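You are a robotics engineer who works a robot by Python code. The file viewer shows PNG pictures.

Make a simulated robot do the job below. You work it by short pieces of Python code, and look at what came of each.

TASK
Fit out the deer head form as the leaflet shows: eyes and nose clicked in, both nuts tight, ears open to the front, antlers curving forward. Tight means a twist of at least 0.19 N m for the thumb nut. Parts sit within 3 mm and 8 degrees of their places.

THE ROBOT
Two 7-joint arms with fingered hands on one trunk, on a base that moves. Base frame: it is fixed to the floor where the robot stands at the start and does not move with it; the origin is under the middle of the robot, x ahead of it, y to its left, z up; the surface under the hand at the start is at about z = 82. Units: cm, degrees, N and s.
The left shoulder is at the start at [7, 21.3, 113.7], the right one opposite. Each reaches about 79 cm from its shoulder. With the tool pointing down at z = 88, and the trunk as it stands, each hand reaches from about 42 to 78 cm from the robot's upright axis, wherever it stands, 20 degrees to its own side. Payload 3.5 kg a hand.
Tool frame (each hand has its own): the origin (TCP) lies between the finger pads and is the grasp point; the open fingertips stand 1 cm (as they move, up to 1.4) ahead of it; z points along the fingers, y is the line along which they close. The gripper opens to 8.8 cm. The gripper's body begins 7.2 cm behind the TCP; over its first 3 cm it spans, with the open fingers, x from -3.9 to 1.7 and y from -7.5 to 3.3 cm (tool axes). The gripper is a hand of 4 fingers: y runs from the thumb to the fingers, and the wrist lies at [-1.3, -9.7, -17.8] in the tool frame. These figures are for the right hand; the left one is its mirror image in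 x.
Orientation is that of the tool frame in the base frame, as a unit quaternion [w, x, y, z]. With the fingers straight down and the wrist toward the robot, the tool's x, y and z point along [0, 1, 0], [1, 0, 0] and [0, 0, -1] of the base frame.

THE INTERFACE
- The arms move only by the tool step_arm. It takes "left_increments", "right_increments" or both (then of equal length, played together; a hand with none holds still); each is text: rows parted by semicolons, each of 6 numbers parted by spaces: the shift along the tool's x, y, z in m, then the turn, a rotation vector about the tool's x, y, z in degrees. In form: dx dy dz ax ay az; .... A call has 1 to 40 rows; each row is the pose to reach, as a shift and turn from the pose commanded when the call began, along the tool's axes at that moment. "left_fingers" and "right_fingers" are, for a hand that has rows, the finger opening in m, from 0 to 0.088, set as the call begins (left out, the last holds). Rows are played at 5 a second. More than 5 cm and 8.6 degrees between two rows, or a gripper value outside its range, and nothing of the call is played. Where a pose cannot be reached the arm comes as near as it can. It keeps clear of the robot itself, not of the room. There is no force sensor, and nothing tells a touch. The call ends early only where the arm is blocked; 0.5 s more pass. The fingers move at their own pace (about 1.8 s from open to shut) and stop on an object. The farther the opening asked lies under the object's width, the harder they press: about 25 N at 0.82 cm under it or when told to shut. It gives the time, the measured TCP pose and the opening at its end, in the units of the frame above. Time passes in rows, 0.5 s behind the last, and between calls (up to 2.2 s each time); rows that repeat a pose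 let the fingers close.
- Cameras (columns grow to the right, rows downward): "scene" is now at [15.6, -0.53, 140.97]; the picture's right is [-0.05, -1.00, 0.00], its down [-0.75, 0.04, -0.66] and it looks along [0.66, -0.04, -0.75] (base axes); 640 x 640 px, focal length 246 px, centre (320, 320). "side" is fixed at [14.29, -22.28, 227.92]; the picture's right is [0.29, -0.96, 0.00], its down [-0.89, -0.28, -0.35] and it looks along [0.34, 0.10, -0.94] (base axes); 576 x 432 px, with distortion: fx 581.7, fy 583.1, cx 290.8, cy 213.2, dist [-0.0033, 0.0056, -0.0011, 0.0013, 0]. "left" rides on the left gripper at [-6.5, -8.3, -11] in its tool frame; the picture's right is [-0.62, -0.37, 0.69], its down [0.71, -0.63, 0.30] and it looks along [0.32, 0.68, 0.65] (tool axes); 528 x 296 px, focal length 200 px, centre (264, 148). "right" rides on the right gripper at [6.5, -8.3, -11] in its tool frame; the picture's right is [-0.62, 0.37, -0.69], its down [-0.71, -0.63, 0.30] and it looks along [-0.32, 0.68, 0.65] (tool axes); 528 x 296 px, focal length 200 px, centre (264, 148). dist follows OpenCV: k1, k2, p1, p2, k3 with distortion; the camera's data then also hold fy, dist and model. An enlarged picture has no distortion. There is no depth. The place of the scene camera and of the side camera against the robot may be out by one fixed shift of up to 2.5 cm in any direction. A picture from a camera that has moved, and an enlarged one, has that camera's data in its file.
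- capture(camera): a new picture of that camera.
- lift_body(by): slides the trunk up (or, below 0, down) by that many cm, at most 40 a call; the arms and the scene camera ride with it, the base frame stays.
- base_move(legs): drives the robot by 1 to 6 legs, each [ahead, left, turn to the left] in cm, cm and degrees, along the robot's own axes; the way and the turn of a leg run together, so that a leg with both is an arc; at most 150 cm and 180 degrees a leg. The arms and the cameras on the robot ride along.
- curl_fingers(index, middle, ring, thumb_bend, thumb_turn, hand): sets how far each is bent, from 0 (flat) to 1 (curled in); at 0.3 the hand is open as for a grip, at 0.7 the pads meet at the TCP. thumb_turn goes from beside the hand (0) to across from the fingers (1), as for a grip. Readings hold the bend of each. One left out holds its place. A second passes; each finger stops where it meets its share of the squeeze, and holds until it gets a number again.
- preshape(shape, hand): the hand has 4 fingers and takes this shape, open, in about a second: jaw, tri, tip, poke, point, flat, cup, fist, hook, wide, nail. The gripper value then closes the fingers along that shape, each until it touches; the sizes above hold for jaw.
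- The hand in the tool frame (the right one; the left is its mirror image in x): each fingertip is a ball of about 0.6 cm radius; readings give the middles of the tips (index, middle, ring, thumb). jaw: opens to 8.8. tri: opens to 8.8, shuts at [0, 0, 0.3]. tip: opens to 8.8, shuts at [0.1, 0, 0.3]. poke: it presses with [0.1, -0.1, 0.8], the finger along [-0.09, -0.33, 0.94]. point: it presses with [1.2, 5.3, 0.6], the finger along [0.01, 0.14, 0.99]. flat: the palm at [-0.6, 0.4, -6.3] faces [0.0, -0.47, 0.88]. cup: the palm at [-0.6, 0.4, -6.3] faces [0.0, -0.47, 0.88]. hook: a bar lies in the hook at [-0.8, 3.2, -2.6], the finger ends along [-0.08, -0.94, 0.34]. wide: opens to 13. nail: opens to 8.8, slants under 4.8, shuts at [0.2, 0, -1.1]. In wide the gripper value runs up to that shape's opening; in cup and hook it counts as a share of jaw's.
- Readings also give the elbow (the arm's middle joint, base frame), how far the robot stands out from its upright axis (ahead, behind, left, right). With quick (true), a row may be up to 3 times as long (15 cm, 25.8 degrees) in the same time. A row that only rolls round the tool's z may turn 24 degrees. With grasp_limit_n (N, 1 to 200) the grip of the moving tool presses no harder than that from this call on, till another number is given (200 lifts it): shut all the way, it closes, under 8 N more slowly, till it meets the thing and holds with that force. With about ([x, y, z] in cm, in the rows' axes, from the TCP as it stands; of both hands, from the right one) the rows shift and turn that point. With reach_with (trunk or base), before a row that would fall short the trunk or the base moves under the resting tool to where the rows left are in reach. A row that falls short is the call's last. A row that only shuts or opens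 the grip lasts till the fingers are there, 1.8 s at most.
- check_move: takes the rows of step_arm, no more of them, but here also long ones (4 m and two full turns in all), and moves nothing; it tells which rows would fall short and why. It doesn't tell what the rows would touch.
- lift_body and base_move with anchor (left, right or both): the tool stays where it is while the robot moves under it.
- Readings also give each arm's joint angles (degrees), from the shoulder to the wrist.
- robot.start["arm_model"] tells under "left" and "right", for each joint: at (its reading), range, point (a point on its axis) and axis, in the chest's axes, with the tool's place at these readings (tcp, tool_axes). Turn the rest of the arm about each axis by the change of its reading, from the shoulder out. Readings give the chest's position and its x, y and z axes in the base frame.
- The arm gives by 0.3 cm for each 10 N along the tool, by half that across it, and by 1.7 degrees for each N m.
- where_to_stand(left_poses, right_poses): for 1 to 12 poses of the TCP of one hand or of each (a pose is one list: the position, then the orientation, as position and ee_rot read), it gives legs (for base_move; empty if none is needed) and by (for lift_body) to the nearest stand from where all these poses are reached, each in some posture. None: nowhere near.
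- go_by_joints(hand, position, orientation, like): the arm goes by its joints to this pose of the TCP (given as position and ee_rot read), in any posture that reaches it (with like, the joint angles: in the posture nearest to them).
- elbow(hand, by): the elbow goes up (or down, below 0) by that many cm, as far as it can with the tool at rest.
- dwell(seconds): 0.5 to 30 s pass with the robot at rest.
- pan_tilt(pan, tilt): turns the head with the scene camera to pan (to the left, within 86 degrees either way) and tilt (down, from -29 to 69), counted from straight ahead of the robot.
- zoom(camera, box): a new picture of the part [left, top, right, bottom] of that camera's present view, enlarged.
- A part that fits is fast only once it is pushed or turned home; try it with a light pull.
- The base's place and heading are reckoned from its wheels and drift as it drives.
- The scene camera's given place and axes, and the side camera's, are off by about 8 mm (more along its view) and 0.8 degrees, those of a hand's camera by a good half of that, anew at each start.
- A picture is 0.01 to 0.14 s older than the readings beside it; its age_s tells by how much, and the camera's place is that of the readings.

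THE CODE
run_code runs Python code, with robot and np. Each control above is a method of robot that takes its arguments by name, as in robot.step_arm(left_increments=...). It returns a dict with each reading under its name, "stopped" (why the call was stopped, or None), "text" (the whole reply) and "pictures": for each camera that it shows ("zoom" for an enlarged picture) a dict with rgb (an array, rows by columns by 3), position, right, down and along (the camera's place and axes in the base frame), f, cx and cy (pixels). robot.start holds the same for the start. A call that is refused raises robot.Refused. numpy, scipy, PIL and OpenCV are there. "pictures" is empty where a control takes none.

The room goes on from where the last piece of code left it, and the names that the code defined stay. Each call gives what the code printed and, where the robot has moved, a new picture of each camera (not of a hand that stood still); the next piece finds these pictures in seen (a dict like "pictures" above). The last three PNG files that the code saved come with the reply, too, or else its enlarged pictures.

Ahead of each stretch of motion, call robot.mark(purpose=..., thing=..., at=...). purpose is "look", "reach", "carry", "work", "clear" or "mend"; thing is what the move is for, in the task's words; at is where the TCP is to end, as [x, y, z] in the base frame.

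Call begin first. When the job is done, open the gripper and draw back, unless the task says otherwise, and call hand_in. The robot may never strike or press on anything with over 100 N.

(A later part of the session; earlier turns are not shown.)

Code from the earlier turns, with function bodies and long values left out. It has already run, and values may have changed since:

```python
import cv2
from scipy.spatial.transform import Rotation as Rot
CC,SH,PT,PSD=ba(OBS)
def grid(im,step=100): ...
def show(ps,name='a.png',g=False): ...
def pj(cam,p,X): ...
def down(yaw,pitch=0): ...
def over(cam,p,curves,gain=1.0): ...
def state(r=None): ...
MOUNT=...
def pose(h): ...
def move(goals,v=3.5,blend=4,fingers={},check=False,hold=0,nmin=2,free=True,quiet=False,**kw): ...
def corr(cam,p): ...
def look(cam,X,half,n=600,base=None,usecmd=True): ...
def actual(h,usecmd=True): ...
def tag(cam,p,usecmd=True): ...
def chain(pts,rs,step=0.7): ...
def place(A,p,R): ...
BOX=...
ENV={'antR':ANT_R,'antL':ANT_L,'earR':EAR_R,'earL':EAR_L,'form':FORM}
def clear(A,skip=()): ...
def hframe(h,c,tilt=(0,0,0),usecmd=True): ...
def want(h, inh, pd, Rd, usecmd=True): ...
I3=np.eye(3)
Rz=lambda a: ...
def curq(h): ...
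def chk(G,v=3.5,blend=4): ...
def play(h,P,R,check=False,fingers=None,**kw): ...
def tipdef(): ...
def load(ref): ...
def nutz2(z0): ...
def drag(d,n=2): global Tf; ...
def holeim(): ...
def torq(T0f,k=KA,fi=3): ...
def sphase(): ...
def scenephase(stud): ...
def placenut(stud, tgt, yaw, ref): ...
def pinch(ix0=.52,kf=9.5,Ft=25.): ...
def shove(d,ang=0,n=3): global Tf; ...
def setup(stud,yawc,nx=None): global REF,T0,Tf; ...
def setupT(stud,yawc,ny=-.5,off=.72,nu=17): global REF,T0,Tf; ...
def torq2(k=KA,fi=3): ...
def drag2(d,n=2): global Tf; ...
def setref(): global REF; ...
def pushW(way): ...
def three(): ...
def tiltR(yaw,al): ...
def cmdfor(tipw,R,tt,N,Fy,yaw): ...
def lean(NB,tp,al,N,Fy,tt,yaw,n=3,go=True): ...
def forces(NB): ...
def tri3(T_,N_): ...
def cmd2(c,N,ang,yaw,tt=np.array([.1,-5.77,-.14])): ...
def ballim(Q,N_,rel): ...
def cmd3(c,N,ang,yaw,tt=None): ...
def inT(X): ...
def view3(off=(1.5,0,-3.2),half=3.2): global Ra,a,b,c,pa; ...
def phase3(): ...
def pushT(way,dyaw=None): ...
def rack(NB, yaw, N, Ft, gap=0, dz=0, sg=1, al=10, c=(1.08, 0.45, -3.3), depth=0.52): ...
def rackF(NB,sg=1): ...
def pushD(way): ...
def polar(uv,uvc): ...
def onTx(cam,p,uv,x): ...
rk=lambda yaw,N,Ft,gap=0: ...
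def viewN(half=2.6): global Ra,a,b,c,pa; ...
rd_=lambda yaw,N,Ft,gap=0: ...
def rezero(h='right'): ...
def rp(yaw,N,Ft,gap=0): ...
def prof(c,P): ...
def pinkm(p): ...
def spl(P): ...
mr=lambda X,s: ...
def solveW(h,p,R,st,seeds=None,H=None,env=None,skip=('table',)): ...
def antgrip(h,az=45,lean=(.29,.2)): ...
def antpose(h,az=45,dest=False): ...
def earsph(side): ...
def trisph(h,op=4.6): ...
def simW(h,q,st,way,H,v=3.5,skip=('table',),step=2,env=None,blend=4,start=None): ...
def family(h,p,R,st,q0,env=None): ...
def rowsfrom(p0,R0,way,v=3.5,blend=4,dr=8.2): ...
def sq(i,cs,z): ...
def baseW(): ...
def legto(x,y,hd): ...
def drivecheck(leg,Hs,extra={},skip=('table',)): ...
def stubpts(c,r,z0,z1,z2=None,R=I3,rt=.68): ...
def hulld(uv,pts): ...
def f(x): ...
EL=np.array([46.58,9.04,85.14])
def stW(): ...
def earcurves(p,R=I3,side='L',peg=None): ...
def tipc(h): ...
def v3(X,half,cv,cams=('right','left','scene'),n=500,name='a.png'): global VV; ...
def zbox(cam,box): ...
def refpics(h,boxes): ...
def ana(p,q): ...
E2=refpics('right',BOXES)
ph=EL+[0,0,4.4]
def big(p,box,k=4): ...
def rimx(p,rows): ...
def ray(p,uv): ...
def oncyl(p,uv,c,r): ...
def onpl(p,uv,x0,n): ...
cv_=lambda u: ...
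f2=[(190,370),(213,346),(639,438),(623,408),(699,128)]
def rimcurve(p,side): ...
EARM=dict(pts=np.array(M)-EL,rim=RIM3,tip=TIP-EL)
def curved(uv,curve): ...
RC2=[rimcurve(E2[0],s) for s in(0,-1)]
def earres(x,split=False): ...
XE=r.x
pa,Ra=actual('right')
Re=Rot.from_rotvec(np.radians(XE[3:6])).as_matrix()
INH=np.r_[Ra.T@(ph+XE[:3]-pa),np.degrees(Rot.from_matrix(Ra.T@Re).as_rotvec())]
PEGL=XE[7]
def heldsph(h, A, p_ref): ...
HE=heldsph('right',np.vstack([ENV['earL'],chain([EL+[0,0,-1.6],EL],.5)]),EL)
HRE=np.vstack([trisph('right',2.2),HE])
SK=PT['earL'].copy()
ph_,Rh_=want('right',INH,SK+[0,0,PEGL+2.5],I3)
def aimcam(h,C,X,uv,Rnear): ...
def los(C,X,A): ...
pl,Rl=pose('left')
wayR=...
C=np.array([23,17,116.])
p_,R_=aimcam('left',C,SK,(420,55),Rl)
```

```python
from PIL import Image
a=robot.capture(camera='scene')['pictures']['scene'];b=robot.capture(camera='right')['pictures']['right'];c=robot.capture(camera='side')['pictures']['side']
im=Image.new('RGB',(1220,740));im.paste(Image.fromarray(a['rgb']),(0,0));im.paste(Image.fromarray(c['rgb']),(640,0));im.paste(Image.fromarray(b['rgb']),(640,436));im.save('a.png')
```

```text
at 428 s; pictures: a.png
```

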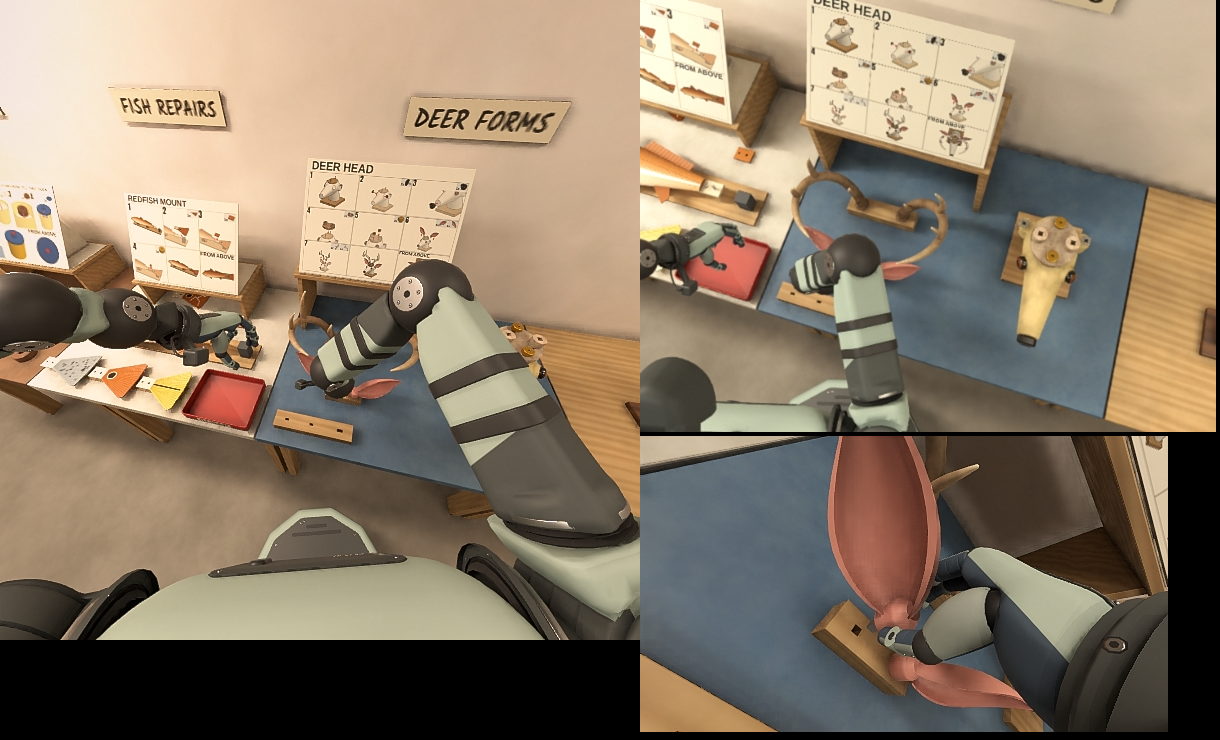

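```python
simW('right',curq('right'),stW(),wayR,HRE,v=3.2,blend=3,skip=('table','earL','erack'),step=2,start=pose('right'))
out=chk({'right':wayR},v=3.2,blend=3)
pl=tag('left',robot.capture(camera='left')['pictures']['left'])
print(pj('left',pl,SK),corr('left',pl)['position'])
show([over('left',pl,[SK])])
print(list(ENV),list(BOX))
```

```text
1 [47.  8. 92.] [110.  -6.  33. 106.  49.  26.  34.] err 0.0 mg 17 elb [ 36.  -3. 135.] hand antL 1.9 arm antL 11.2
  3 [47.  4. 95.] [117.   2.  34. 115.  49.  27.  30.] err 0.0 mg 25 elb [ 37.  -8. 139.] hand antL 2.6 arm antR 11.8
  5 [ 48.   3. 101.] [127.   9.  36. 120.  49.  21.  26.] err 0.0 mg 24 elb [ 35. -12. 143.] hand antR 4.7 arm antR 15.3
  7 [ 49.   2. 107.] [136.  14.  39. 121.  51.  13.  21.] err 0.0 mg 23 elb [ 33. -15. 147.] hand antR 6.3 arm antR 20.5
  9 [ 49.  -3. 112.] [145.  24.  37. 126.  53.   8.  13.] err 0.0 mg 18 elb [ 30. -21. 149.] hand antR 6.2 arm antR 22.9
  11 [ 50.  -8. 114.] [152.  36.  33. 127.  54.   7.   2.] err 0.0 mg 17 elb [ 28. -27. 148.] hand antR 4.9 arm antR 23.8
  13 [ 52. -14. 115.] [157.  50.  28. 125.  56.   9. -15.] err 0.0 mg 13 elb [ 26. -34. 145.] hand antR 4.7 arm antR 23.7
  15 [ 54. -20. 115.] [161.  64.  25. 118.  58.   8. -33.] err 0.0 mg 9 elb [ 24. -38. 140.] hand antR 6.9 arm leaflet 24.8
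  17 [ 58. -24. 113.] [154.  67.  27. 105.  54.   7. -46.] err 0.0 mg 16 elb [ 25. -39. 137.] hand antR 8.0 arm leaflet 21.7
  19 [ 63. -28. 111.] [144.  66.  29.  90.  46.   1. -55.] err 0.0 mg 26 elb [ 27. -38. 136.] hand plate 4.3 arm leaflet 19.6
  21 [ 64. -29. 106.] [133.  66.  30.  85.  37.   1. -57.] err 0.0 mg 37 elb [ 29. -38. 135.] hand plate 2.1 arm plate 14.9
  22 [ 65. -29. 105.] [131.  66.  31.  84.  35.   1. -58.] err 0.0 mg 39 elb [ 29. -37. 134.] hand plate 1.7 arm plate 13.8
22 rows: every row is in reach
[[404.62 -30.97]] [ 25.62  23.4  129.53]
['antR', 'antL', 'earR', 'earL', 'form', 'plate'] ['table', 'shelf', 'legR', 'legL', 'wall', 'leaflet', 'arack', 'erack', 'rack', 'fbase', 'ftop']
at 428 s; pictures: scene, side, a.png
```

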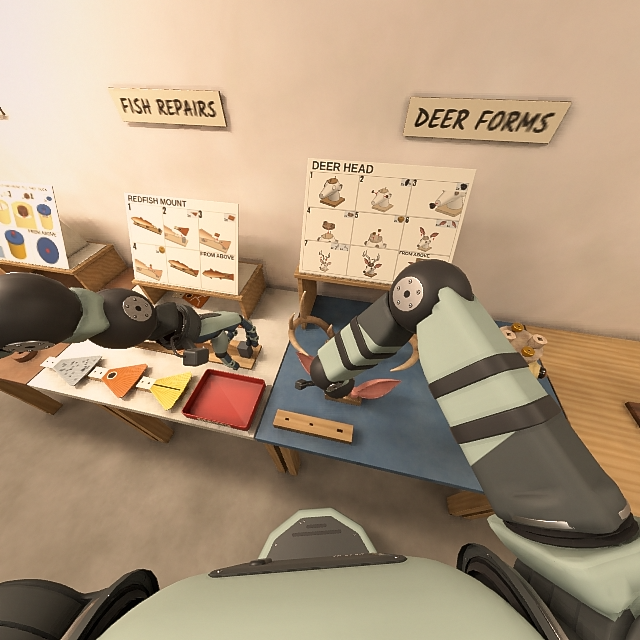

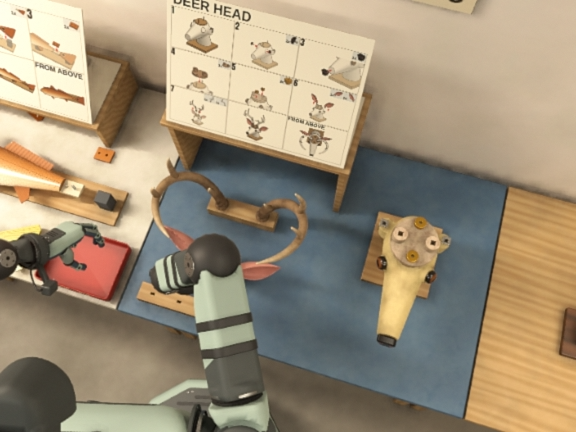

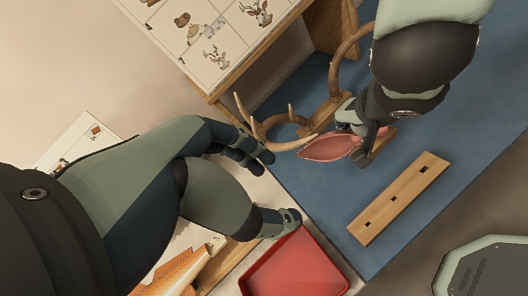

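```python
robot.mark(purpose='carry',thing='left ear',at=[64.7,-29.3,101.0])
r=move({'right':wayR},v=3.2,blend=3)
state()
```

```text
right 22 rows; at [ 64.72 -29.35 105.28] dev(tool) [-0.04 -0.02  0.05] [-0.34 -0.14  0.02] open 1.89
left [ 34.48  25.2  117.01] z [-0.044, -0.255, -0.966] y [0.985, -0.173, 0.001] open 4.05 q [147.7, 51.9, 50.3, 133.7, 40.3, -5.9, -25.5] elb [4.99, 50.12, 142.82]
right [ 64.72 -29.36 105.27] z [0.047, 0.027, -0.999] y [0.998, 0.034, 0.048] open 1.89 q [139.4, 54.7, 8.2, 86.6, 20.5, -2.8, -45.5] elb [29.24, -34.86, 138.51]
t 433.9 stopped None base [-2.68, 3.53, 15.3] chest [-1.93, 3.37, 126.95]
at 434 s; pictures: scene, right, side
```

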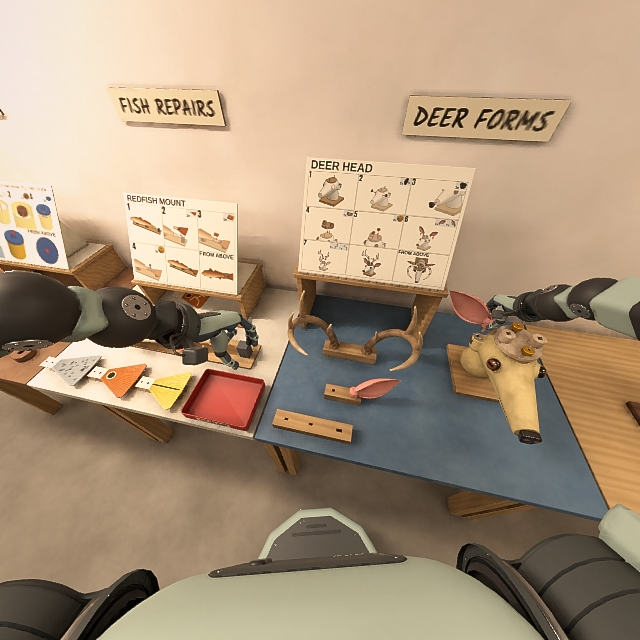

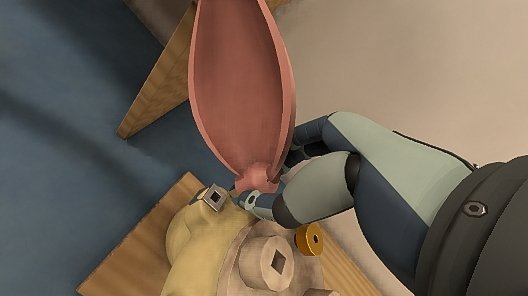

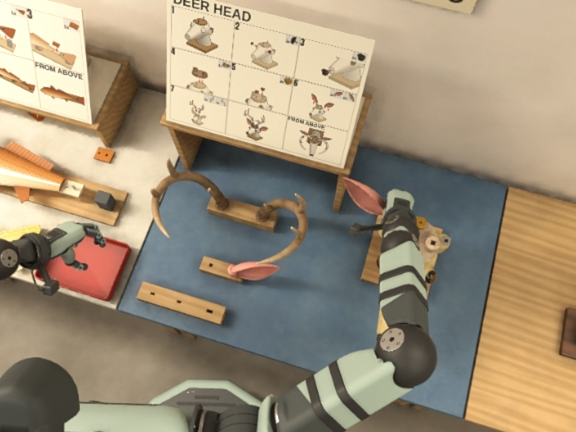

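```python
def sq(c,w,R=I3): 
    w=w/2;return np.array(c)+np.array([[w,w,0],[w,-w,0],[-w,-w,0],[-w,w,0],[w,w,0]])@R.T
def pegnow(h,inh,L=PEGL,w=.75):
    p,R=hframe(h,inh[:3],inh[3:]);return p,R,[sq(p+R@[0,0,-L],w,R),sq(p,w,R)]
p,R,cv=pegnow('right',INH);print(p,p+R@[0,0,-PEGL],Rot.from_matrix(R).as_rotvec(degrees=True))
v3(SK+[0,0,1.5],2.6,[sq(SK,.86),sq(SK,1.9)]+cv,cams=('right','scene'),n=700)
show([VV['right'],VV['scene']],'b.png',g=True)
```

```text
[ 64.67 -29.25 103.76] [ 64.68 -29.25 101.9 ] [ 0.04 -0.28  0.06]
at 434 s; pictures: a.png, b.png
```

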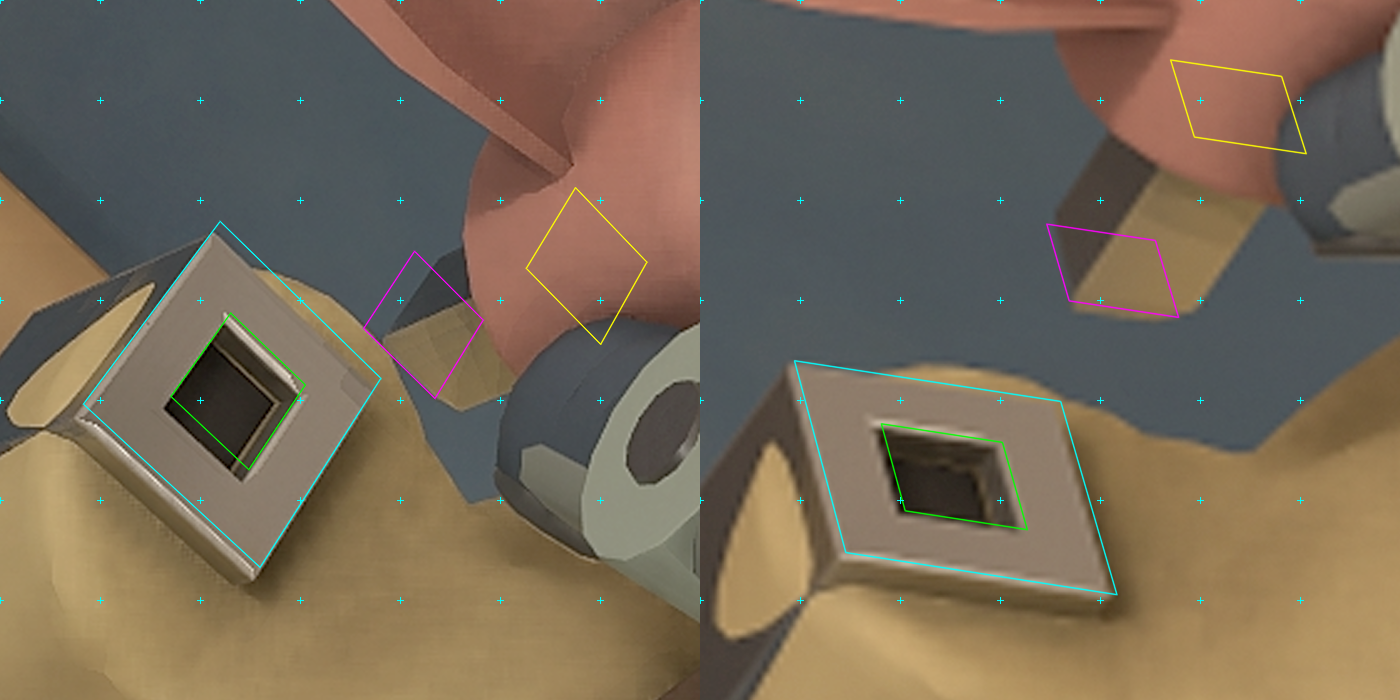

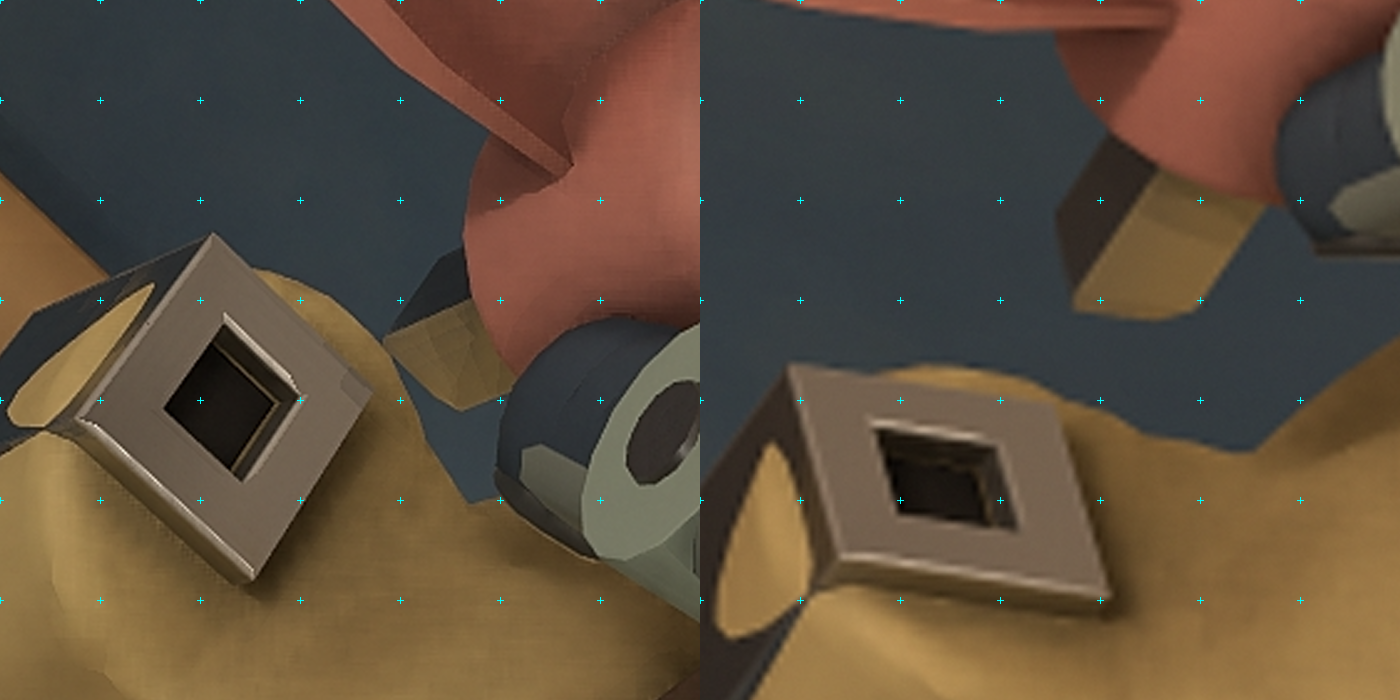

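```python
from scipy.optimize import least_squares
def relfit(V,picks,SKp,pb0,R0,wh=.86,wb=1.9,wp=.75,sz=.12,sig={'right':2,'left':2,'scene':3.5,'side':6},Lup=1.0,free=False):
    # picks[cam]={'hole':{k:uv},'block':{k:uv},'peg':{k:uv},'edge':{k:uv}}; corner k: 0 (+,+),1 (+,-),2 (-,-),3 (-,+)
    cams=list(picks)
    def res(x):
        R=Rot.from_rotvec(np.radians(x[3:6])).as_matrix()@R0;pb=pb0+x[:3];out=[]
        for i,c in enumerate(cams):
            sh=x[10+2*i:12+2*i];P=picks[c]
            for nm,S in(('hole',sq(SKp,x[6],Rz(x[9]))),('block',sq(SKp,x[7],Rz(x[9]))),('peg',sq(pb,x[8],R))):
                for k,uv in P.get(nm,{}).items(): out+=list((pj(c,V[c],S[k])[0]+sh-uv)/sig[c])
            for k,uv in P.get('edge',{}).items():
                a_=pj(c,V[c],sq(pb,x[8],R)[k])[0]+sh;b_=pj(c,V[c],sq(pb+R@[0,0,Lup],x[8],R)[k])[0]+sh;d=(b_-a_)/np.linalg.norm(b_-a_);out.append(np.cross(d,np.array(uv)-a_)/sig[c])
        return np.r_[out,x[:2]/.4,x[2]/sz,x[3:6]/1.2,(x[6]-wh)/.03,(x[7]-wb)/.05,(x[8]-wp)/.03,x[9]/1.]
    s=least_squares(res,np.r_[np.zeros(6),wh,wb,wp,0,np.zeros(2*len(cams))]);x=s.x;C=np.sqrt(np.diag(np.linalg.inv(s.jac.T@s.jac)))
    print('peg-socket',np.round(pb0+x[:3]-SKp,3),'+-',np.round(C[:3],3),'turn',np.round(Rot.from_matrix(Rot.from_rotvec(np.radians(x[3:6])).as_matrix()@R0).as_rotvec(degrees=True),2),'dims',np.round(x[6:10],3),'rms',np.round(np.sqrt(np.mean(s.fun**2)),2));print(np.round(s.fun,1))
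    return pb0+x[:3]-SKp,x
pk={'right':{'hole':{0:(224,321),3:(163,408),2:(242,481),1:(302,396)},'block':{0:(213,233),3:(79,417),2:(252,584),1:(373,398)},'peg':{3:(384,339),0:(437,260),2:(461,411)},'edge':{3:(470,298),0:(463,247),2:(508,390)}},
    'scene':{'hole':{0:(175,426),1:(297,445),2:(320,531),3:(196,513)},'block':{0:(89,364),1:(356,406),2:(412,597),3:(138,559)},'peg':{3:(373,309),0:(355,215),2:(486,323)},'edge':{3:(459,172),0:(413,133),2:(566,206)}}}
off,x=relfit(VV,pk,SK,p+R@[0,0,-PEGL],R)
off,x=relfit(VV,pk,SK,p+R@[0,0,-PEGL],R,sz=2)
```

```text
peg-socket [ 0.37 -0.31  2.15] +- [0.04 0.03 0.06] turn [-2.44 -0.32 -0.9 ] dims [ 0.88  1.91  0.79 -0.45] rms 1.0
[ 0.4  1.6  0.2  0.2  0.1  1.3 -0.9  0.9  1.   0.2 -1.2 -0.9  0.3 -1.7  1.1 -3.  -0.1 -0.4 -0.3  0.2 -1.3 -0.4 -1.1 -0.5 -0.5 -0.3  0.3  0.2  0.5  0.5  1.3
  0.4  0.7 -0.1  0.1 -0.   0.2 -0.5  0.9 -0.  -0.8 -0.1 -2.5 -1.1  1.4  1.2 -2.  -0.4  0.7 -0.3  0.9 -0.8 -2.3 -2.1 -0.  -0.8  0.5  0.1  1.4 -0.5]
peg-socket [ 0.43 -0.35  2.07] +- [0.05 0.03 0.07] turn [-2.42 -0.29 -0.91] dims [ 0.88  1.91  0.8  -0.45] rms 0.94
[ 0.3  1.6  0.1  0.2 -0.   1.3 -1.   0.9  0.9  0.2 -1.3 -0.9  0.2 -1.7  1.  -3.   0.2 -0.5 -0.1  0.2 -1.1 -0.5 -1.2 -0.6 -0.5 -0.1  0.2  0.3  0.3  0.7  1.1
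  0.5  0.5  0.  -0.1  0.1  0.  -0.4  0.7  0.1 -0.9 -0.5 -2.1 -1.5  1.8  0.9 -1.5 -0.3  0.8 -0.3  1.1 -0.9 -0.2 -2.  -0.  -0.8  0.5  0.1  1.5 -0.5]
at 434 s; pictures: none, as the robot has not moved
```

```python
print([ (e['cx'],e['cy'],e['f']) for e in E2]); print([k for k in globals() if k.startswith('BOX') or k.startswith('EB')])
bx=[]
for e in E2:
    s=e['f']/200;w=e['rgb'].shape[1]/s;h_=e['rgb'].shape[0]/s;l=264-e['cx']/s;t=148-e['cy']/s;bx.append([round(l),round(t),round(l+w),round(t+h_)])
print(bx)
E3=refpics('right',bx)
ims=[ana(a,b) for a,b in zip(E2,E3)];print([i.shape for i in ims])
H_=max(i.shape[0] for i in ims);Image.fromarray(np.hstack([np.pad(i,((0,H_-i.shape[0]),(0,0),(0,0))) for i in ims])).save('a.png')
```

```text
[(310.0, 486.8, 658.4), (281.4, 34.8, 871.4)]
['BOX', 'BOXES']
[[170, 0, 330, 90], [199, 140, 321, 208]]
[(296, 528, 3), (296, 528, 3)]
at 434 s; pictures: a.png
```

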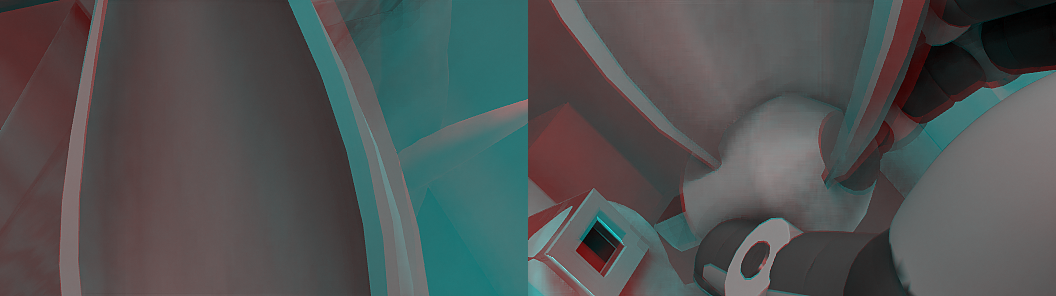

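```python
print(f2,EARM['pts'],EARM['tip'],[c.shape for c in EARM['rim']],[np.shape(c) for c in RC2])
up=lambda p:cv2.resize(p['rgb'],None,fx=1.4,fy=1.4,interpolation=cv2.INTER_CUBIC)
Image.fromarray(np.vstack([np.hstack([grid(up(a)) for a in E2]),np.hstack([grid(up(a)) for a in E3])])).save('a.png')
```

```text
[(190, 370), (213, 346), (639, 438), (623, 408), (699, 128)] [[-0.81  1.09  1.37]
 [-0.76  1.13  1.5 ]
 [-0.65 -0.05  2.96]
 [-0.57  0.05  2.91]
 [ 0.63  0.44  3.11]] [ 2.22 11.89  8.82] [(49, 3), (49, 3)] [(49, 2), (49, 2)]
at 434 s; pictures: a.png
```

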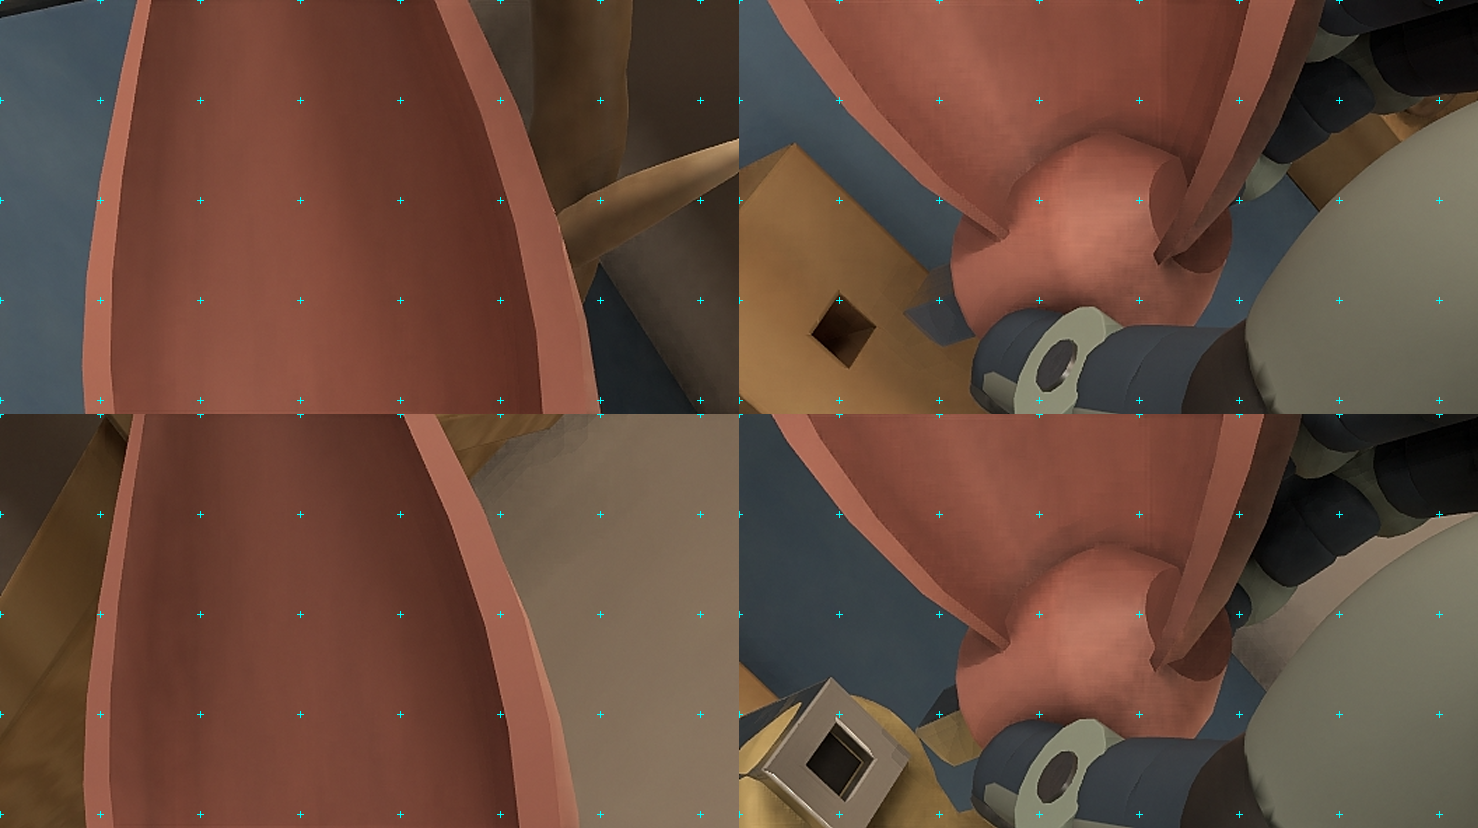

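```python
p,R,cv=pegnow('right',INH);tipw=p+R@EARM['tip']
B1=look('scene',tipw,2.5,400);B2=look('side',tipw,2.5,400)
A1=look('right',p+[0,0,1.8],2.2,700)
im1=np.vstack([grid(over('scene',B1,[tipw],1.3))[25:375],grid(over('side',B2,[tipw],1.3))[25:375]])
Image.fromarray(np.hstack([im1,grid(over('right',A1,list(EARM['pts']@R.T+p),1.3))])).save('a.png')
```

```text
at 434 s; pictures: a.png
```

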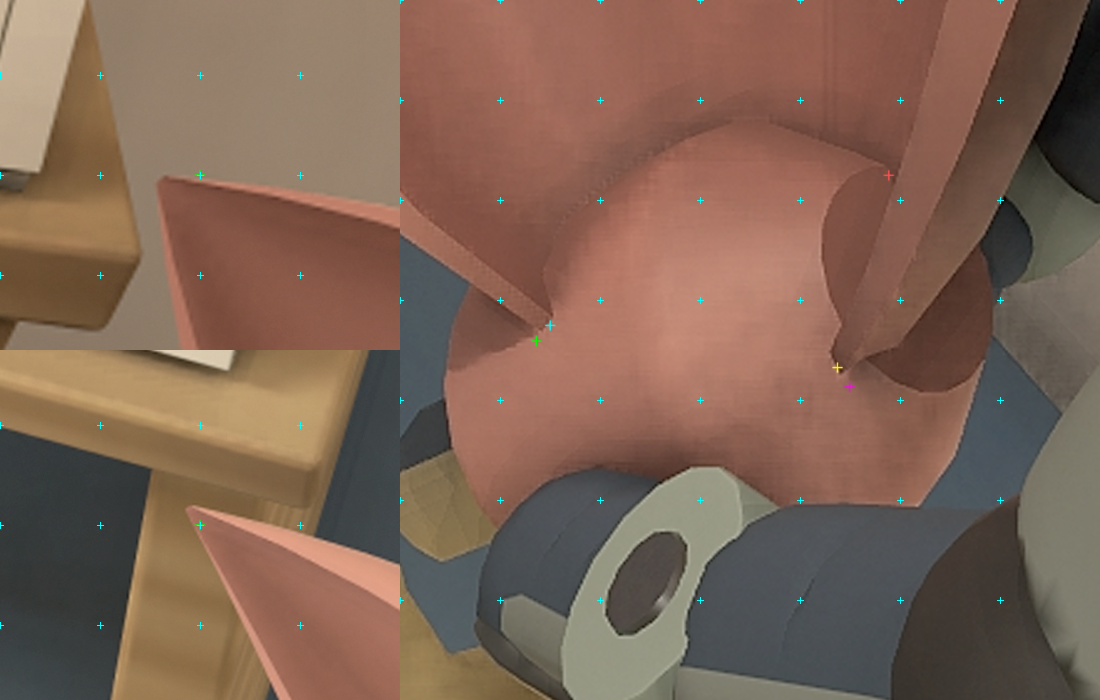

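```python
RC3=[rimcurve(E3[0],0),rimcurve(E3[0],-1)]
p0_,R0_,_=pegnow('right',INH)
def er(x,split=False):
    R=Rot.from_rotvec(np.radians(x[3:6])).as_matrix();T=lambda X:np.atleast_2d(X)@R.T+p0_+x[:3];w,L=x[6]/2,x[7]
    r1=(pj('right',A1,T(EARM['pts'][:4]))-np.array([(138,331),(153,314),(446,374),(431,354)])).ravel()/2.5
    r2=np.concatenate([curved(pj('right',E3[0],T(c_[3:-6:4])),cc) for c_,cc in zip(EARM['rim'],RC3)])/2.5
    r3=np.r_[pj('scene',B1,T(EARM['tip']))[0]-(162,202),pj('side',B2,T(EARM['tip']))[0]-(190,183)]/12
    r4=(pj('right',VV['right'],T([[-w,w,-L],[-w,-w,-L],[w,w,-L]]))-np.array([(384,339),(461,411),(437,260)])).ravel()/3
    if split: return r1,r2,r3,r4
    return np.r_[r1,r2,r3,r4,x[:3]/.3,(x[7]-1.9)/.15]
s=least_squares(er,np.r_[np.zeros(6),.78,1.85]);print(np.round(s.x,3),np.round(np.sqrt(np.diag(np.linalg.inv(s.jac.T@s.jac))),2))
for r_ in er(s.x,True): print(np.round(r_,1))
Rn=Rot.from_rotvec(np.radians(s.x[3:6])).as_matrix();pn=p0_+s.x[:3];print(pn,pn+Rn@[0,0,-s.x[7]]-SK)
```

```text
[ 0.04 -0.09  0.05 -3.08 -1.   -2.31  0.78  1.89] [0.02 0.01 0.04 0.27 0.55 0.4  0.02 0.06]
[ 0.1  0.3 -0.7  0.6 -0.4 -0.4  0.9 -0.1]
[-0.2  0.  -0.2  0.  -0.2 -0.   0.1  0.2  0.5  0.3 -0.3 -0.8 -0.3  0.2  0.4  0.1  0.3  0.2  0.4  0.3]
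[-0.6  0.6 -0.5 -0. ]
[-0.1 -0.6 -0.9  0.1  0.8 -0. ]
[ 64.72 -29.34 103.81] [ 0.06 -0.21  2.45]
at 434 s; pictures: none, as the robot has not moved
```

```python
pa,Ra=actual('right');INH=np.r_[Ra.T@(pn-pa),Rot.from_matrix(Ra.T@Rn).as_rotvec(degrees=True)];PEGL=1.9
pd=SK+[-.15,.04,PEGL+.7]
pc,Rc_=want('right',INH,pd,Rz(-.2));print(pc-pose('right')[0],Rot.from_matrix(Rc_@pose('right')[1].T).as_rotvec(degrees=True))
r=move({'right':[(pc,Rc_)]},v=.8,nmin=3)
p,R,cv=pegnow('right',INH,PEGL,.78);print(p+R@[0,0,-PEGL]-SK)
v3(SK+[0,0,.6],1.8,[sq(SK,.86),sq(SK,1.9)]+cv,cams=('right','scene'),n=700,name='b.png')
def gam(p,g=1.4): return np.clip(255*(p['rgb']/255.)**(1/g),0,255).astype(np.uint8)
show([gam(VV['right']),gam(VV['scene'])],'a.png',g=True)
```

```text
[-0.15  0.07 -1.74] [3.08 1.   2.11]
right 3 rows; at [ 64.57 -29.29 103.53] dev(tool) [-0.01  0.07  0.09] [-0.2   0.38 -0.15] open 1.89
[-0.14  0.07  0.71]
at 435 s; pictures: scene, right, side, b.png, a.png
```

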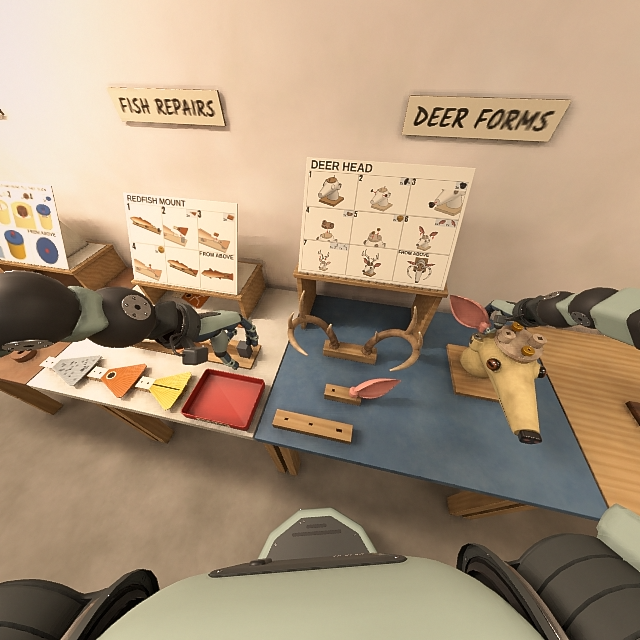

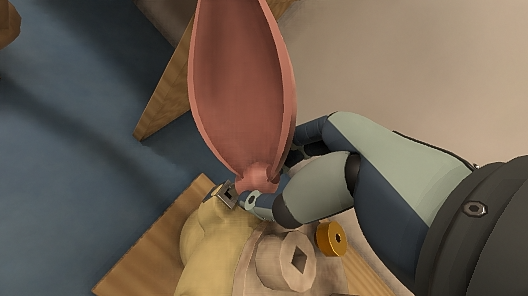

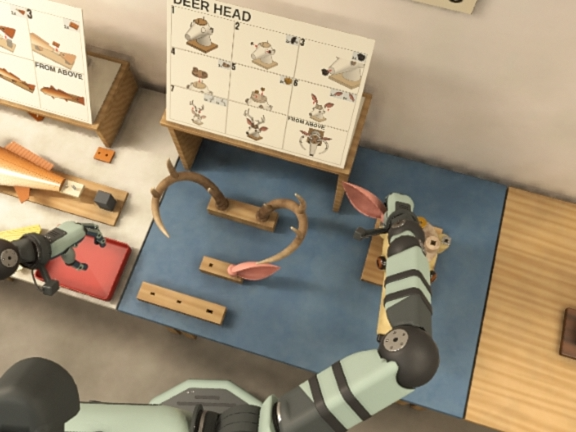

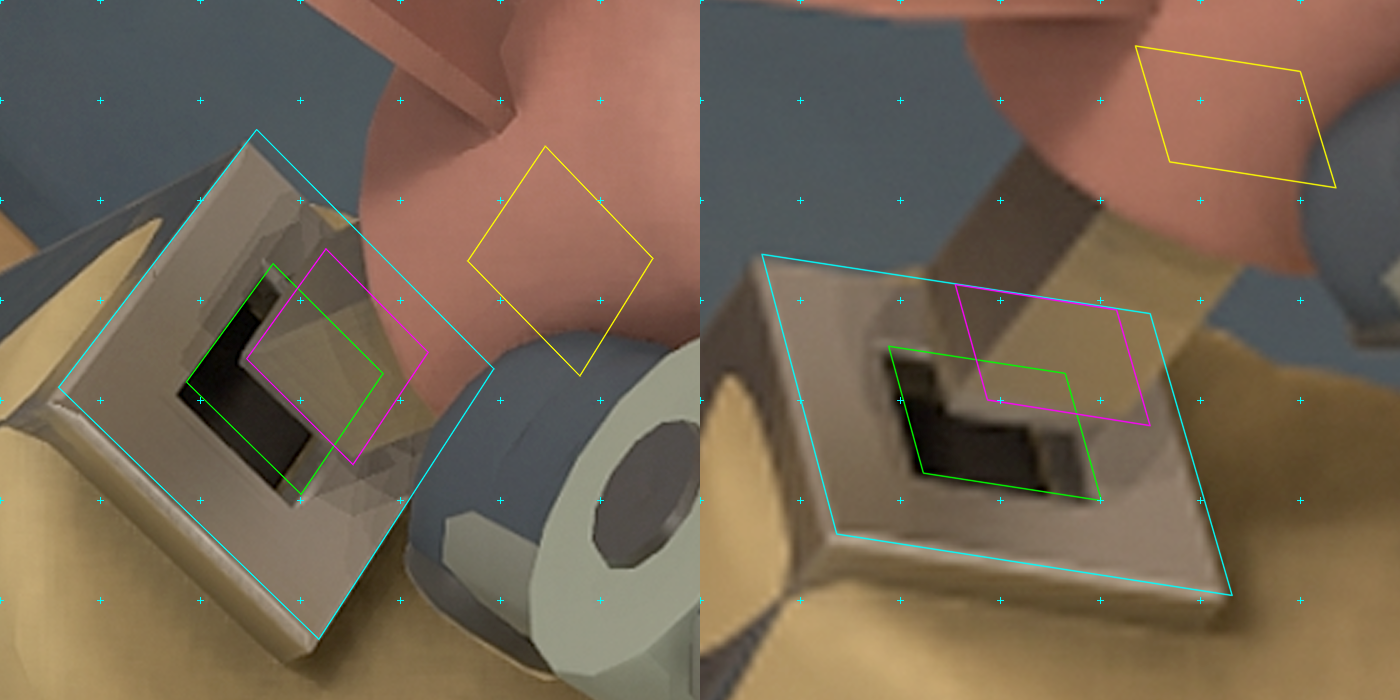

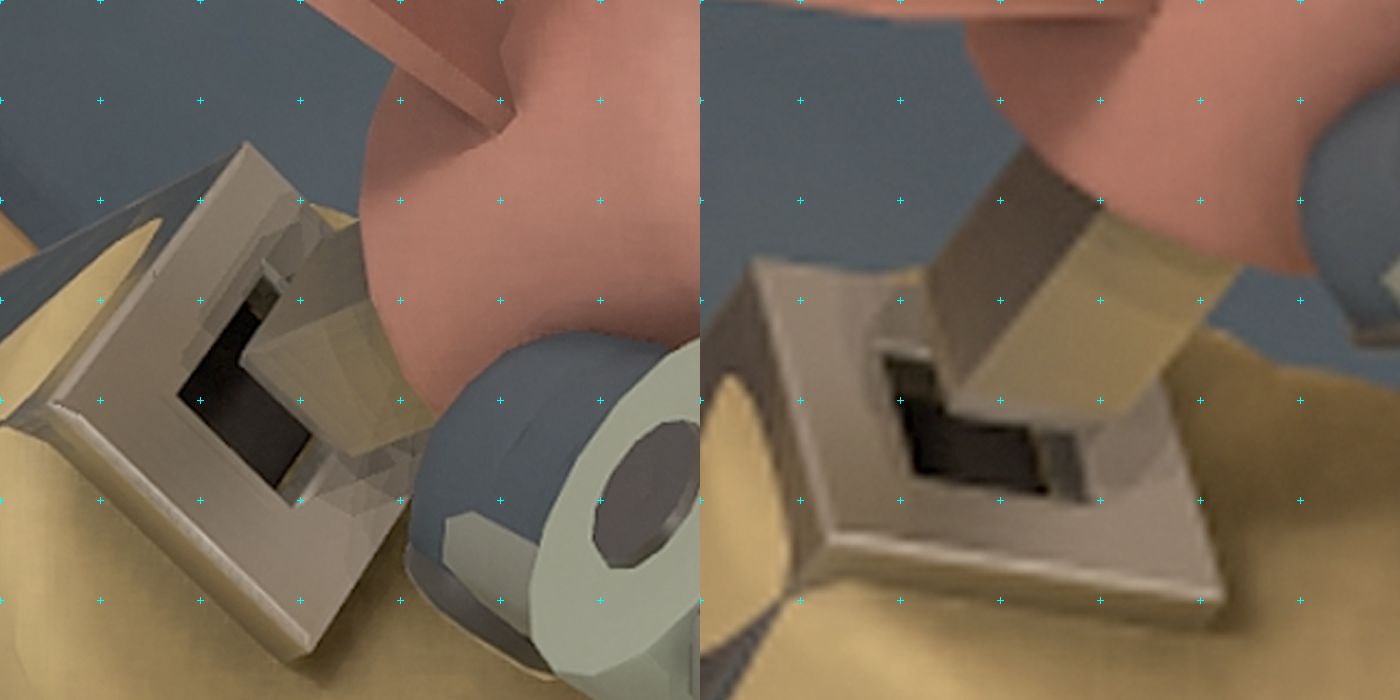

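```python
pk={'right':{'hole':{0:(263,269),3:(177,395),2:(293,507)},'block':{0:(246,142),3:(50,402),2:(309,654)},'peg':{3:(250,352),2:(357,456)},'edge':{3:(372,303),0:(358,220),2:(432,417)}},
    'scene':{'hole':{0:(181,349),2:(392,504),3:(215,478)},'block':{0:(54,259),2:(523,600),3:(130,538)},'peg':{3:(255,396),0:(222,285),2:(428,417)},'edge':{3:(406,207),0:(328,146),2:(545,266)}}}
off,x=relfit(VV,pk,SK,p+R@[0,0,-PEGL],R,wp=.8,sz=.2)
off,x=relfit(VV,pk,SK,p+R@[0,0,-PEGL],R,wp=.8,sz=2)
```

```text
peg-socket [0.14 0.02 0.48] +- [0.03 0.02 0.04] turn [0.68 0.28 2.28] dims [0.87 1.9  0.79 0.24] rms 0.98
[ 0.1  2.2 -0.6 -0.5 -0.2  0.3  0.3 -0.7 -0.4 -1.   0.8 -1.5 -0.6  0.3 -0.4 -1.5  2.  -1.7 -3.  -0.6  0.3  1.1  0.7  0.   0.3 -0.2  0.1  0.7  0.  -0.   0.5
  1.7  0.1  0.  -1.4 -1.6  0.3 -0.2  0.9  0.7  0.7 -0.1 -1.2  0.3  0.1  1.9  0.5  0.  -0.4  0.2]
peg-socket [0.15 0.01 0.47] +- [0.03 0.02 0.04] turn [0.68 0.27 2.26] dims [0.87 1.9  0.79 0.24] rms 0.96
[ 0.1  2.2 -0.7 -0.5 -0.2  0.3  0.3 -0.7 -0.4 -1.   0.8 -1.5 -0.6  0.3 -0.4 -1.6  2.  -1.8 -3.  -0.5  0.3  1.1  0.7  0.1  0.3 -0.1  0.1  0.7 -0.  -0.   0.5
  1.6  0.2 -0.1 -1.4 -1.7  0.4 -0.2  1.   0.7  0.7 -0.1 -0.1  0.3  0.1  1.9  0.5  0.  -0.4  0.2]
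at 435 s; pictures: none, as the robot has not moved
```

```python
pc,Rc_=pose('right');pt_=p+R@[0,0,-PEGL]
def about(pc,Rc,c,dR,d=(0,0,0)): return c+dR@(pc-c)+np.array(d,float),dR@Rc
dR=Rot.from_rotvec(np.radians([-.3,0,-1.0])).as_matrix()
a1=about(pc,Rc_,pt_,dR,(-.12,-.02,-.1));a2=about(pc,Rc_,pt_,dR,(-.12,-.02,-.45));a3=about(pc,Rc_,pt_,dR,(-.12,-.02,-.85));a4=about(pc,Rc_,pt_,dR,(-.12,-.02,-1.3))
A=[a1,a2,a3,a4]
r=play('right',np.array([a[0] for a in A]),np.array([a[1] for a in A]))
p,R,cv=pegnow('right',INH,PEGL,.78);print(p+R@[0,0,-PEGL]-SK)
v3(SK+[0,0,.6],1.8,[sq(SK,.86),sq(SK,1.9)]+cv,cams=('right','scene'),n=700,name='a.png')
```

```text
right 4 rows 1.1 s; at [ 64.46 -29.29 102.22] yaw 3 dev [-0.12  0.04 -0.03] [-0.13 -0.01 -0.07] open 1.89 q [134.  57.   9.  84.  16.  -4. -46.]
[-0.25  0.02 -0.56]
at 436 s; pictures: scene, right, side, a.png
```

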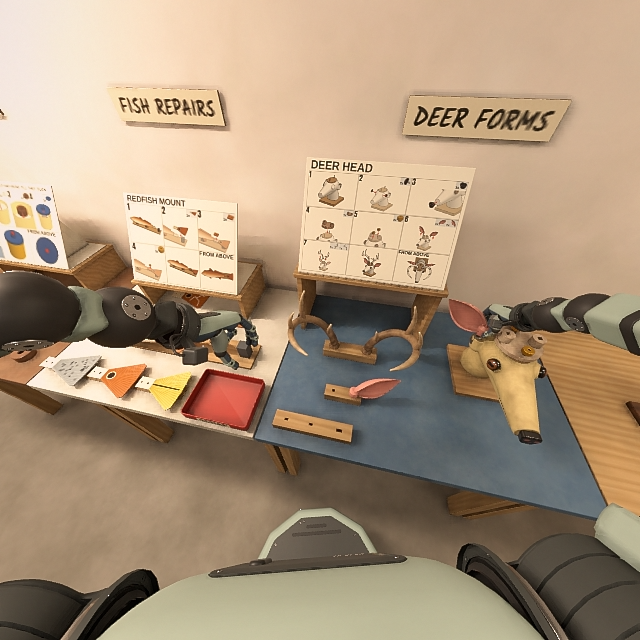

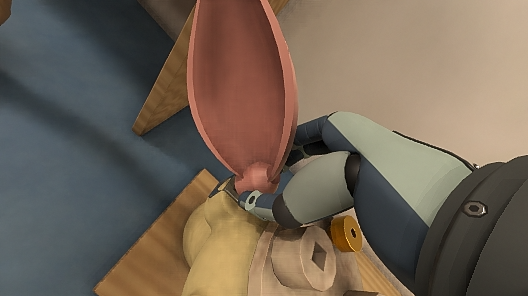

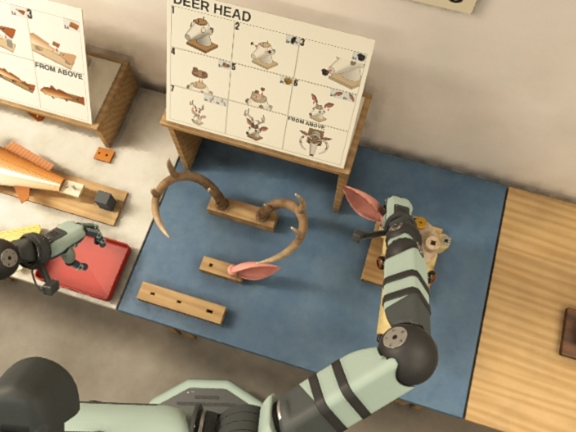

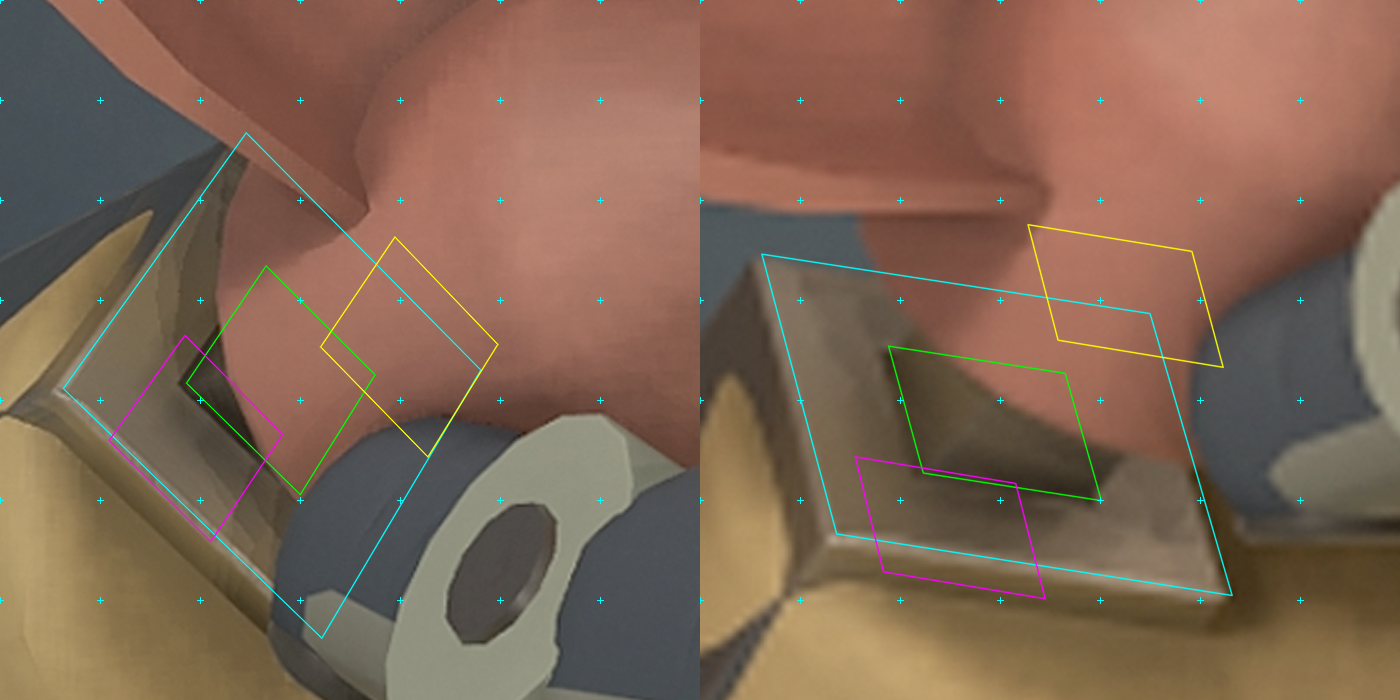

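```python
pc,Rc_=pose('right');print(clear(place(trisph('right',2.6),pc+[0,0,-1.4],Rc_),('table','earL')))
robot.mark(purpose='work',thing='left ear',at=[64.5,-29.3,100.8])
P=np.array([pc+[0,0,-d] for d in(.3,.6,.9,1.2,1.4)])
r=play('right',P,np.array([Rc_]*5),fingers=0,grasp_limit_n=25)
p,R,cv=pegnow('right',INH,PEGL,.78);print(p-SK)
v3(SK+[0,0,.6],2.6,[sq(SK,1.9)]+earcurves(SK),cams=('right','scene'),n=700,name='a.png');V1=dict(VV)
```

```text
{'antR': np.float64(11.792060138956916), 'antL': np.float64(37.74836276163107), 'earR': np.float64(21.892374393668952), 'form': np.float64(0.7644319953646042), 'plate': np.float64(0.3306281276604486), 'shelf': np.float64(9.876884874787274), 'legR': np.float64(10.684671144629867), 'legL': np.float64(48.80940854639863), 'wall': np.float64(23.384335652215434), 'leaflet': np.float64(11.47753827960974), 'arack': np.float64(28.926193982350227), 'erack': np.float64(35.09180154371206), 'rack': np.float64(39.417861994424186), 'fbase': np.float64(16.554960577583774), 'ftop': np.float64(0.9171528699769016)}
right 5 rows 1.5 s; at [ 64.46 -29.29 100.82] yaw 3 dev [-0.19 -0.1  -0.08] [-0.3  -0.02  0.09] open 1.64 q [132.  57.  10.  84.  14.  -3. -46.]
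[-0.26 -0.02 -0.04]
at 438 s; pictures: scene, right, side, a.png
```

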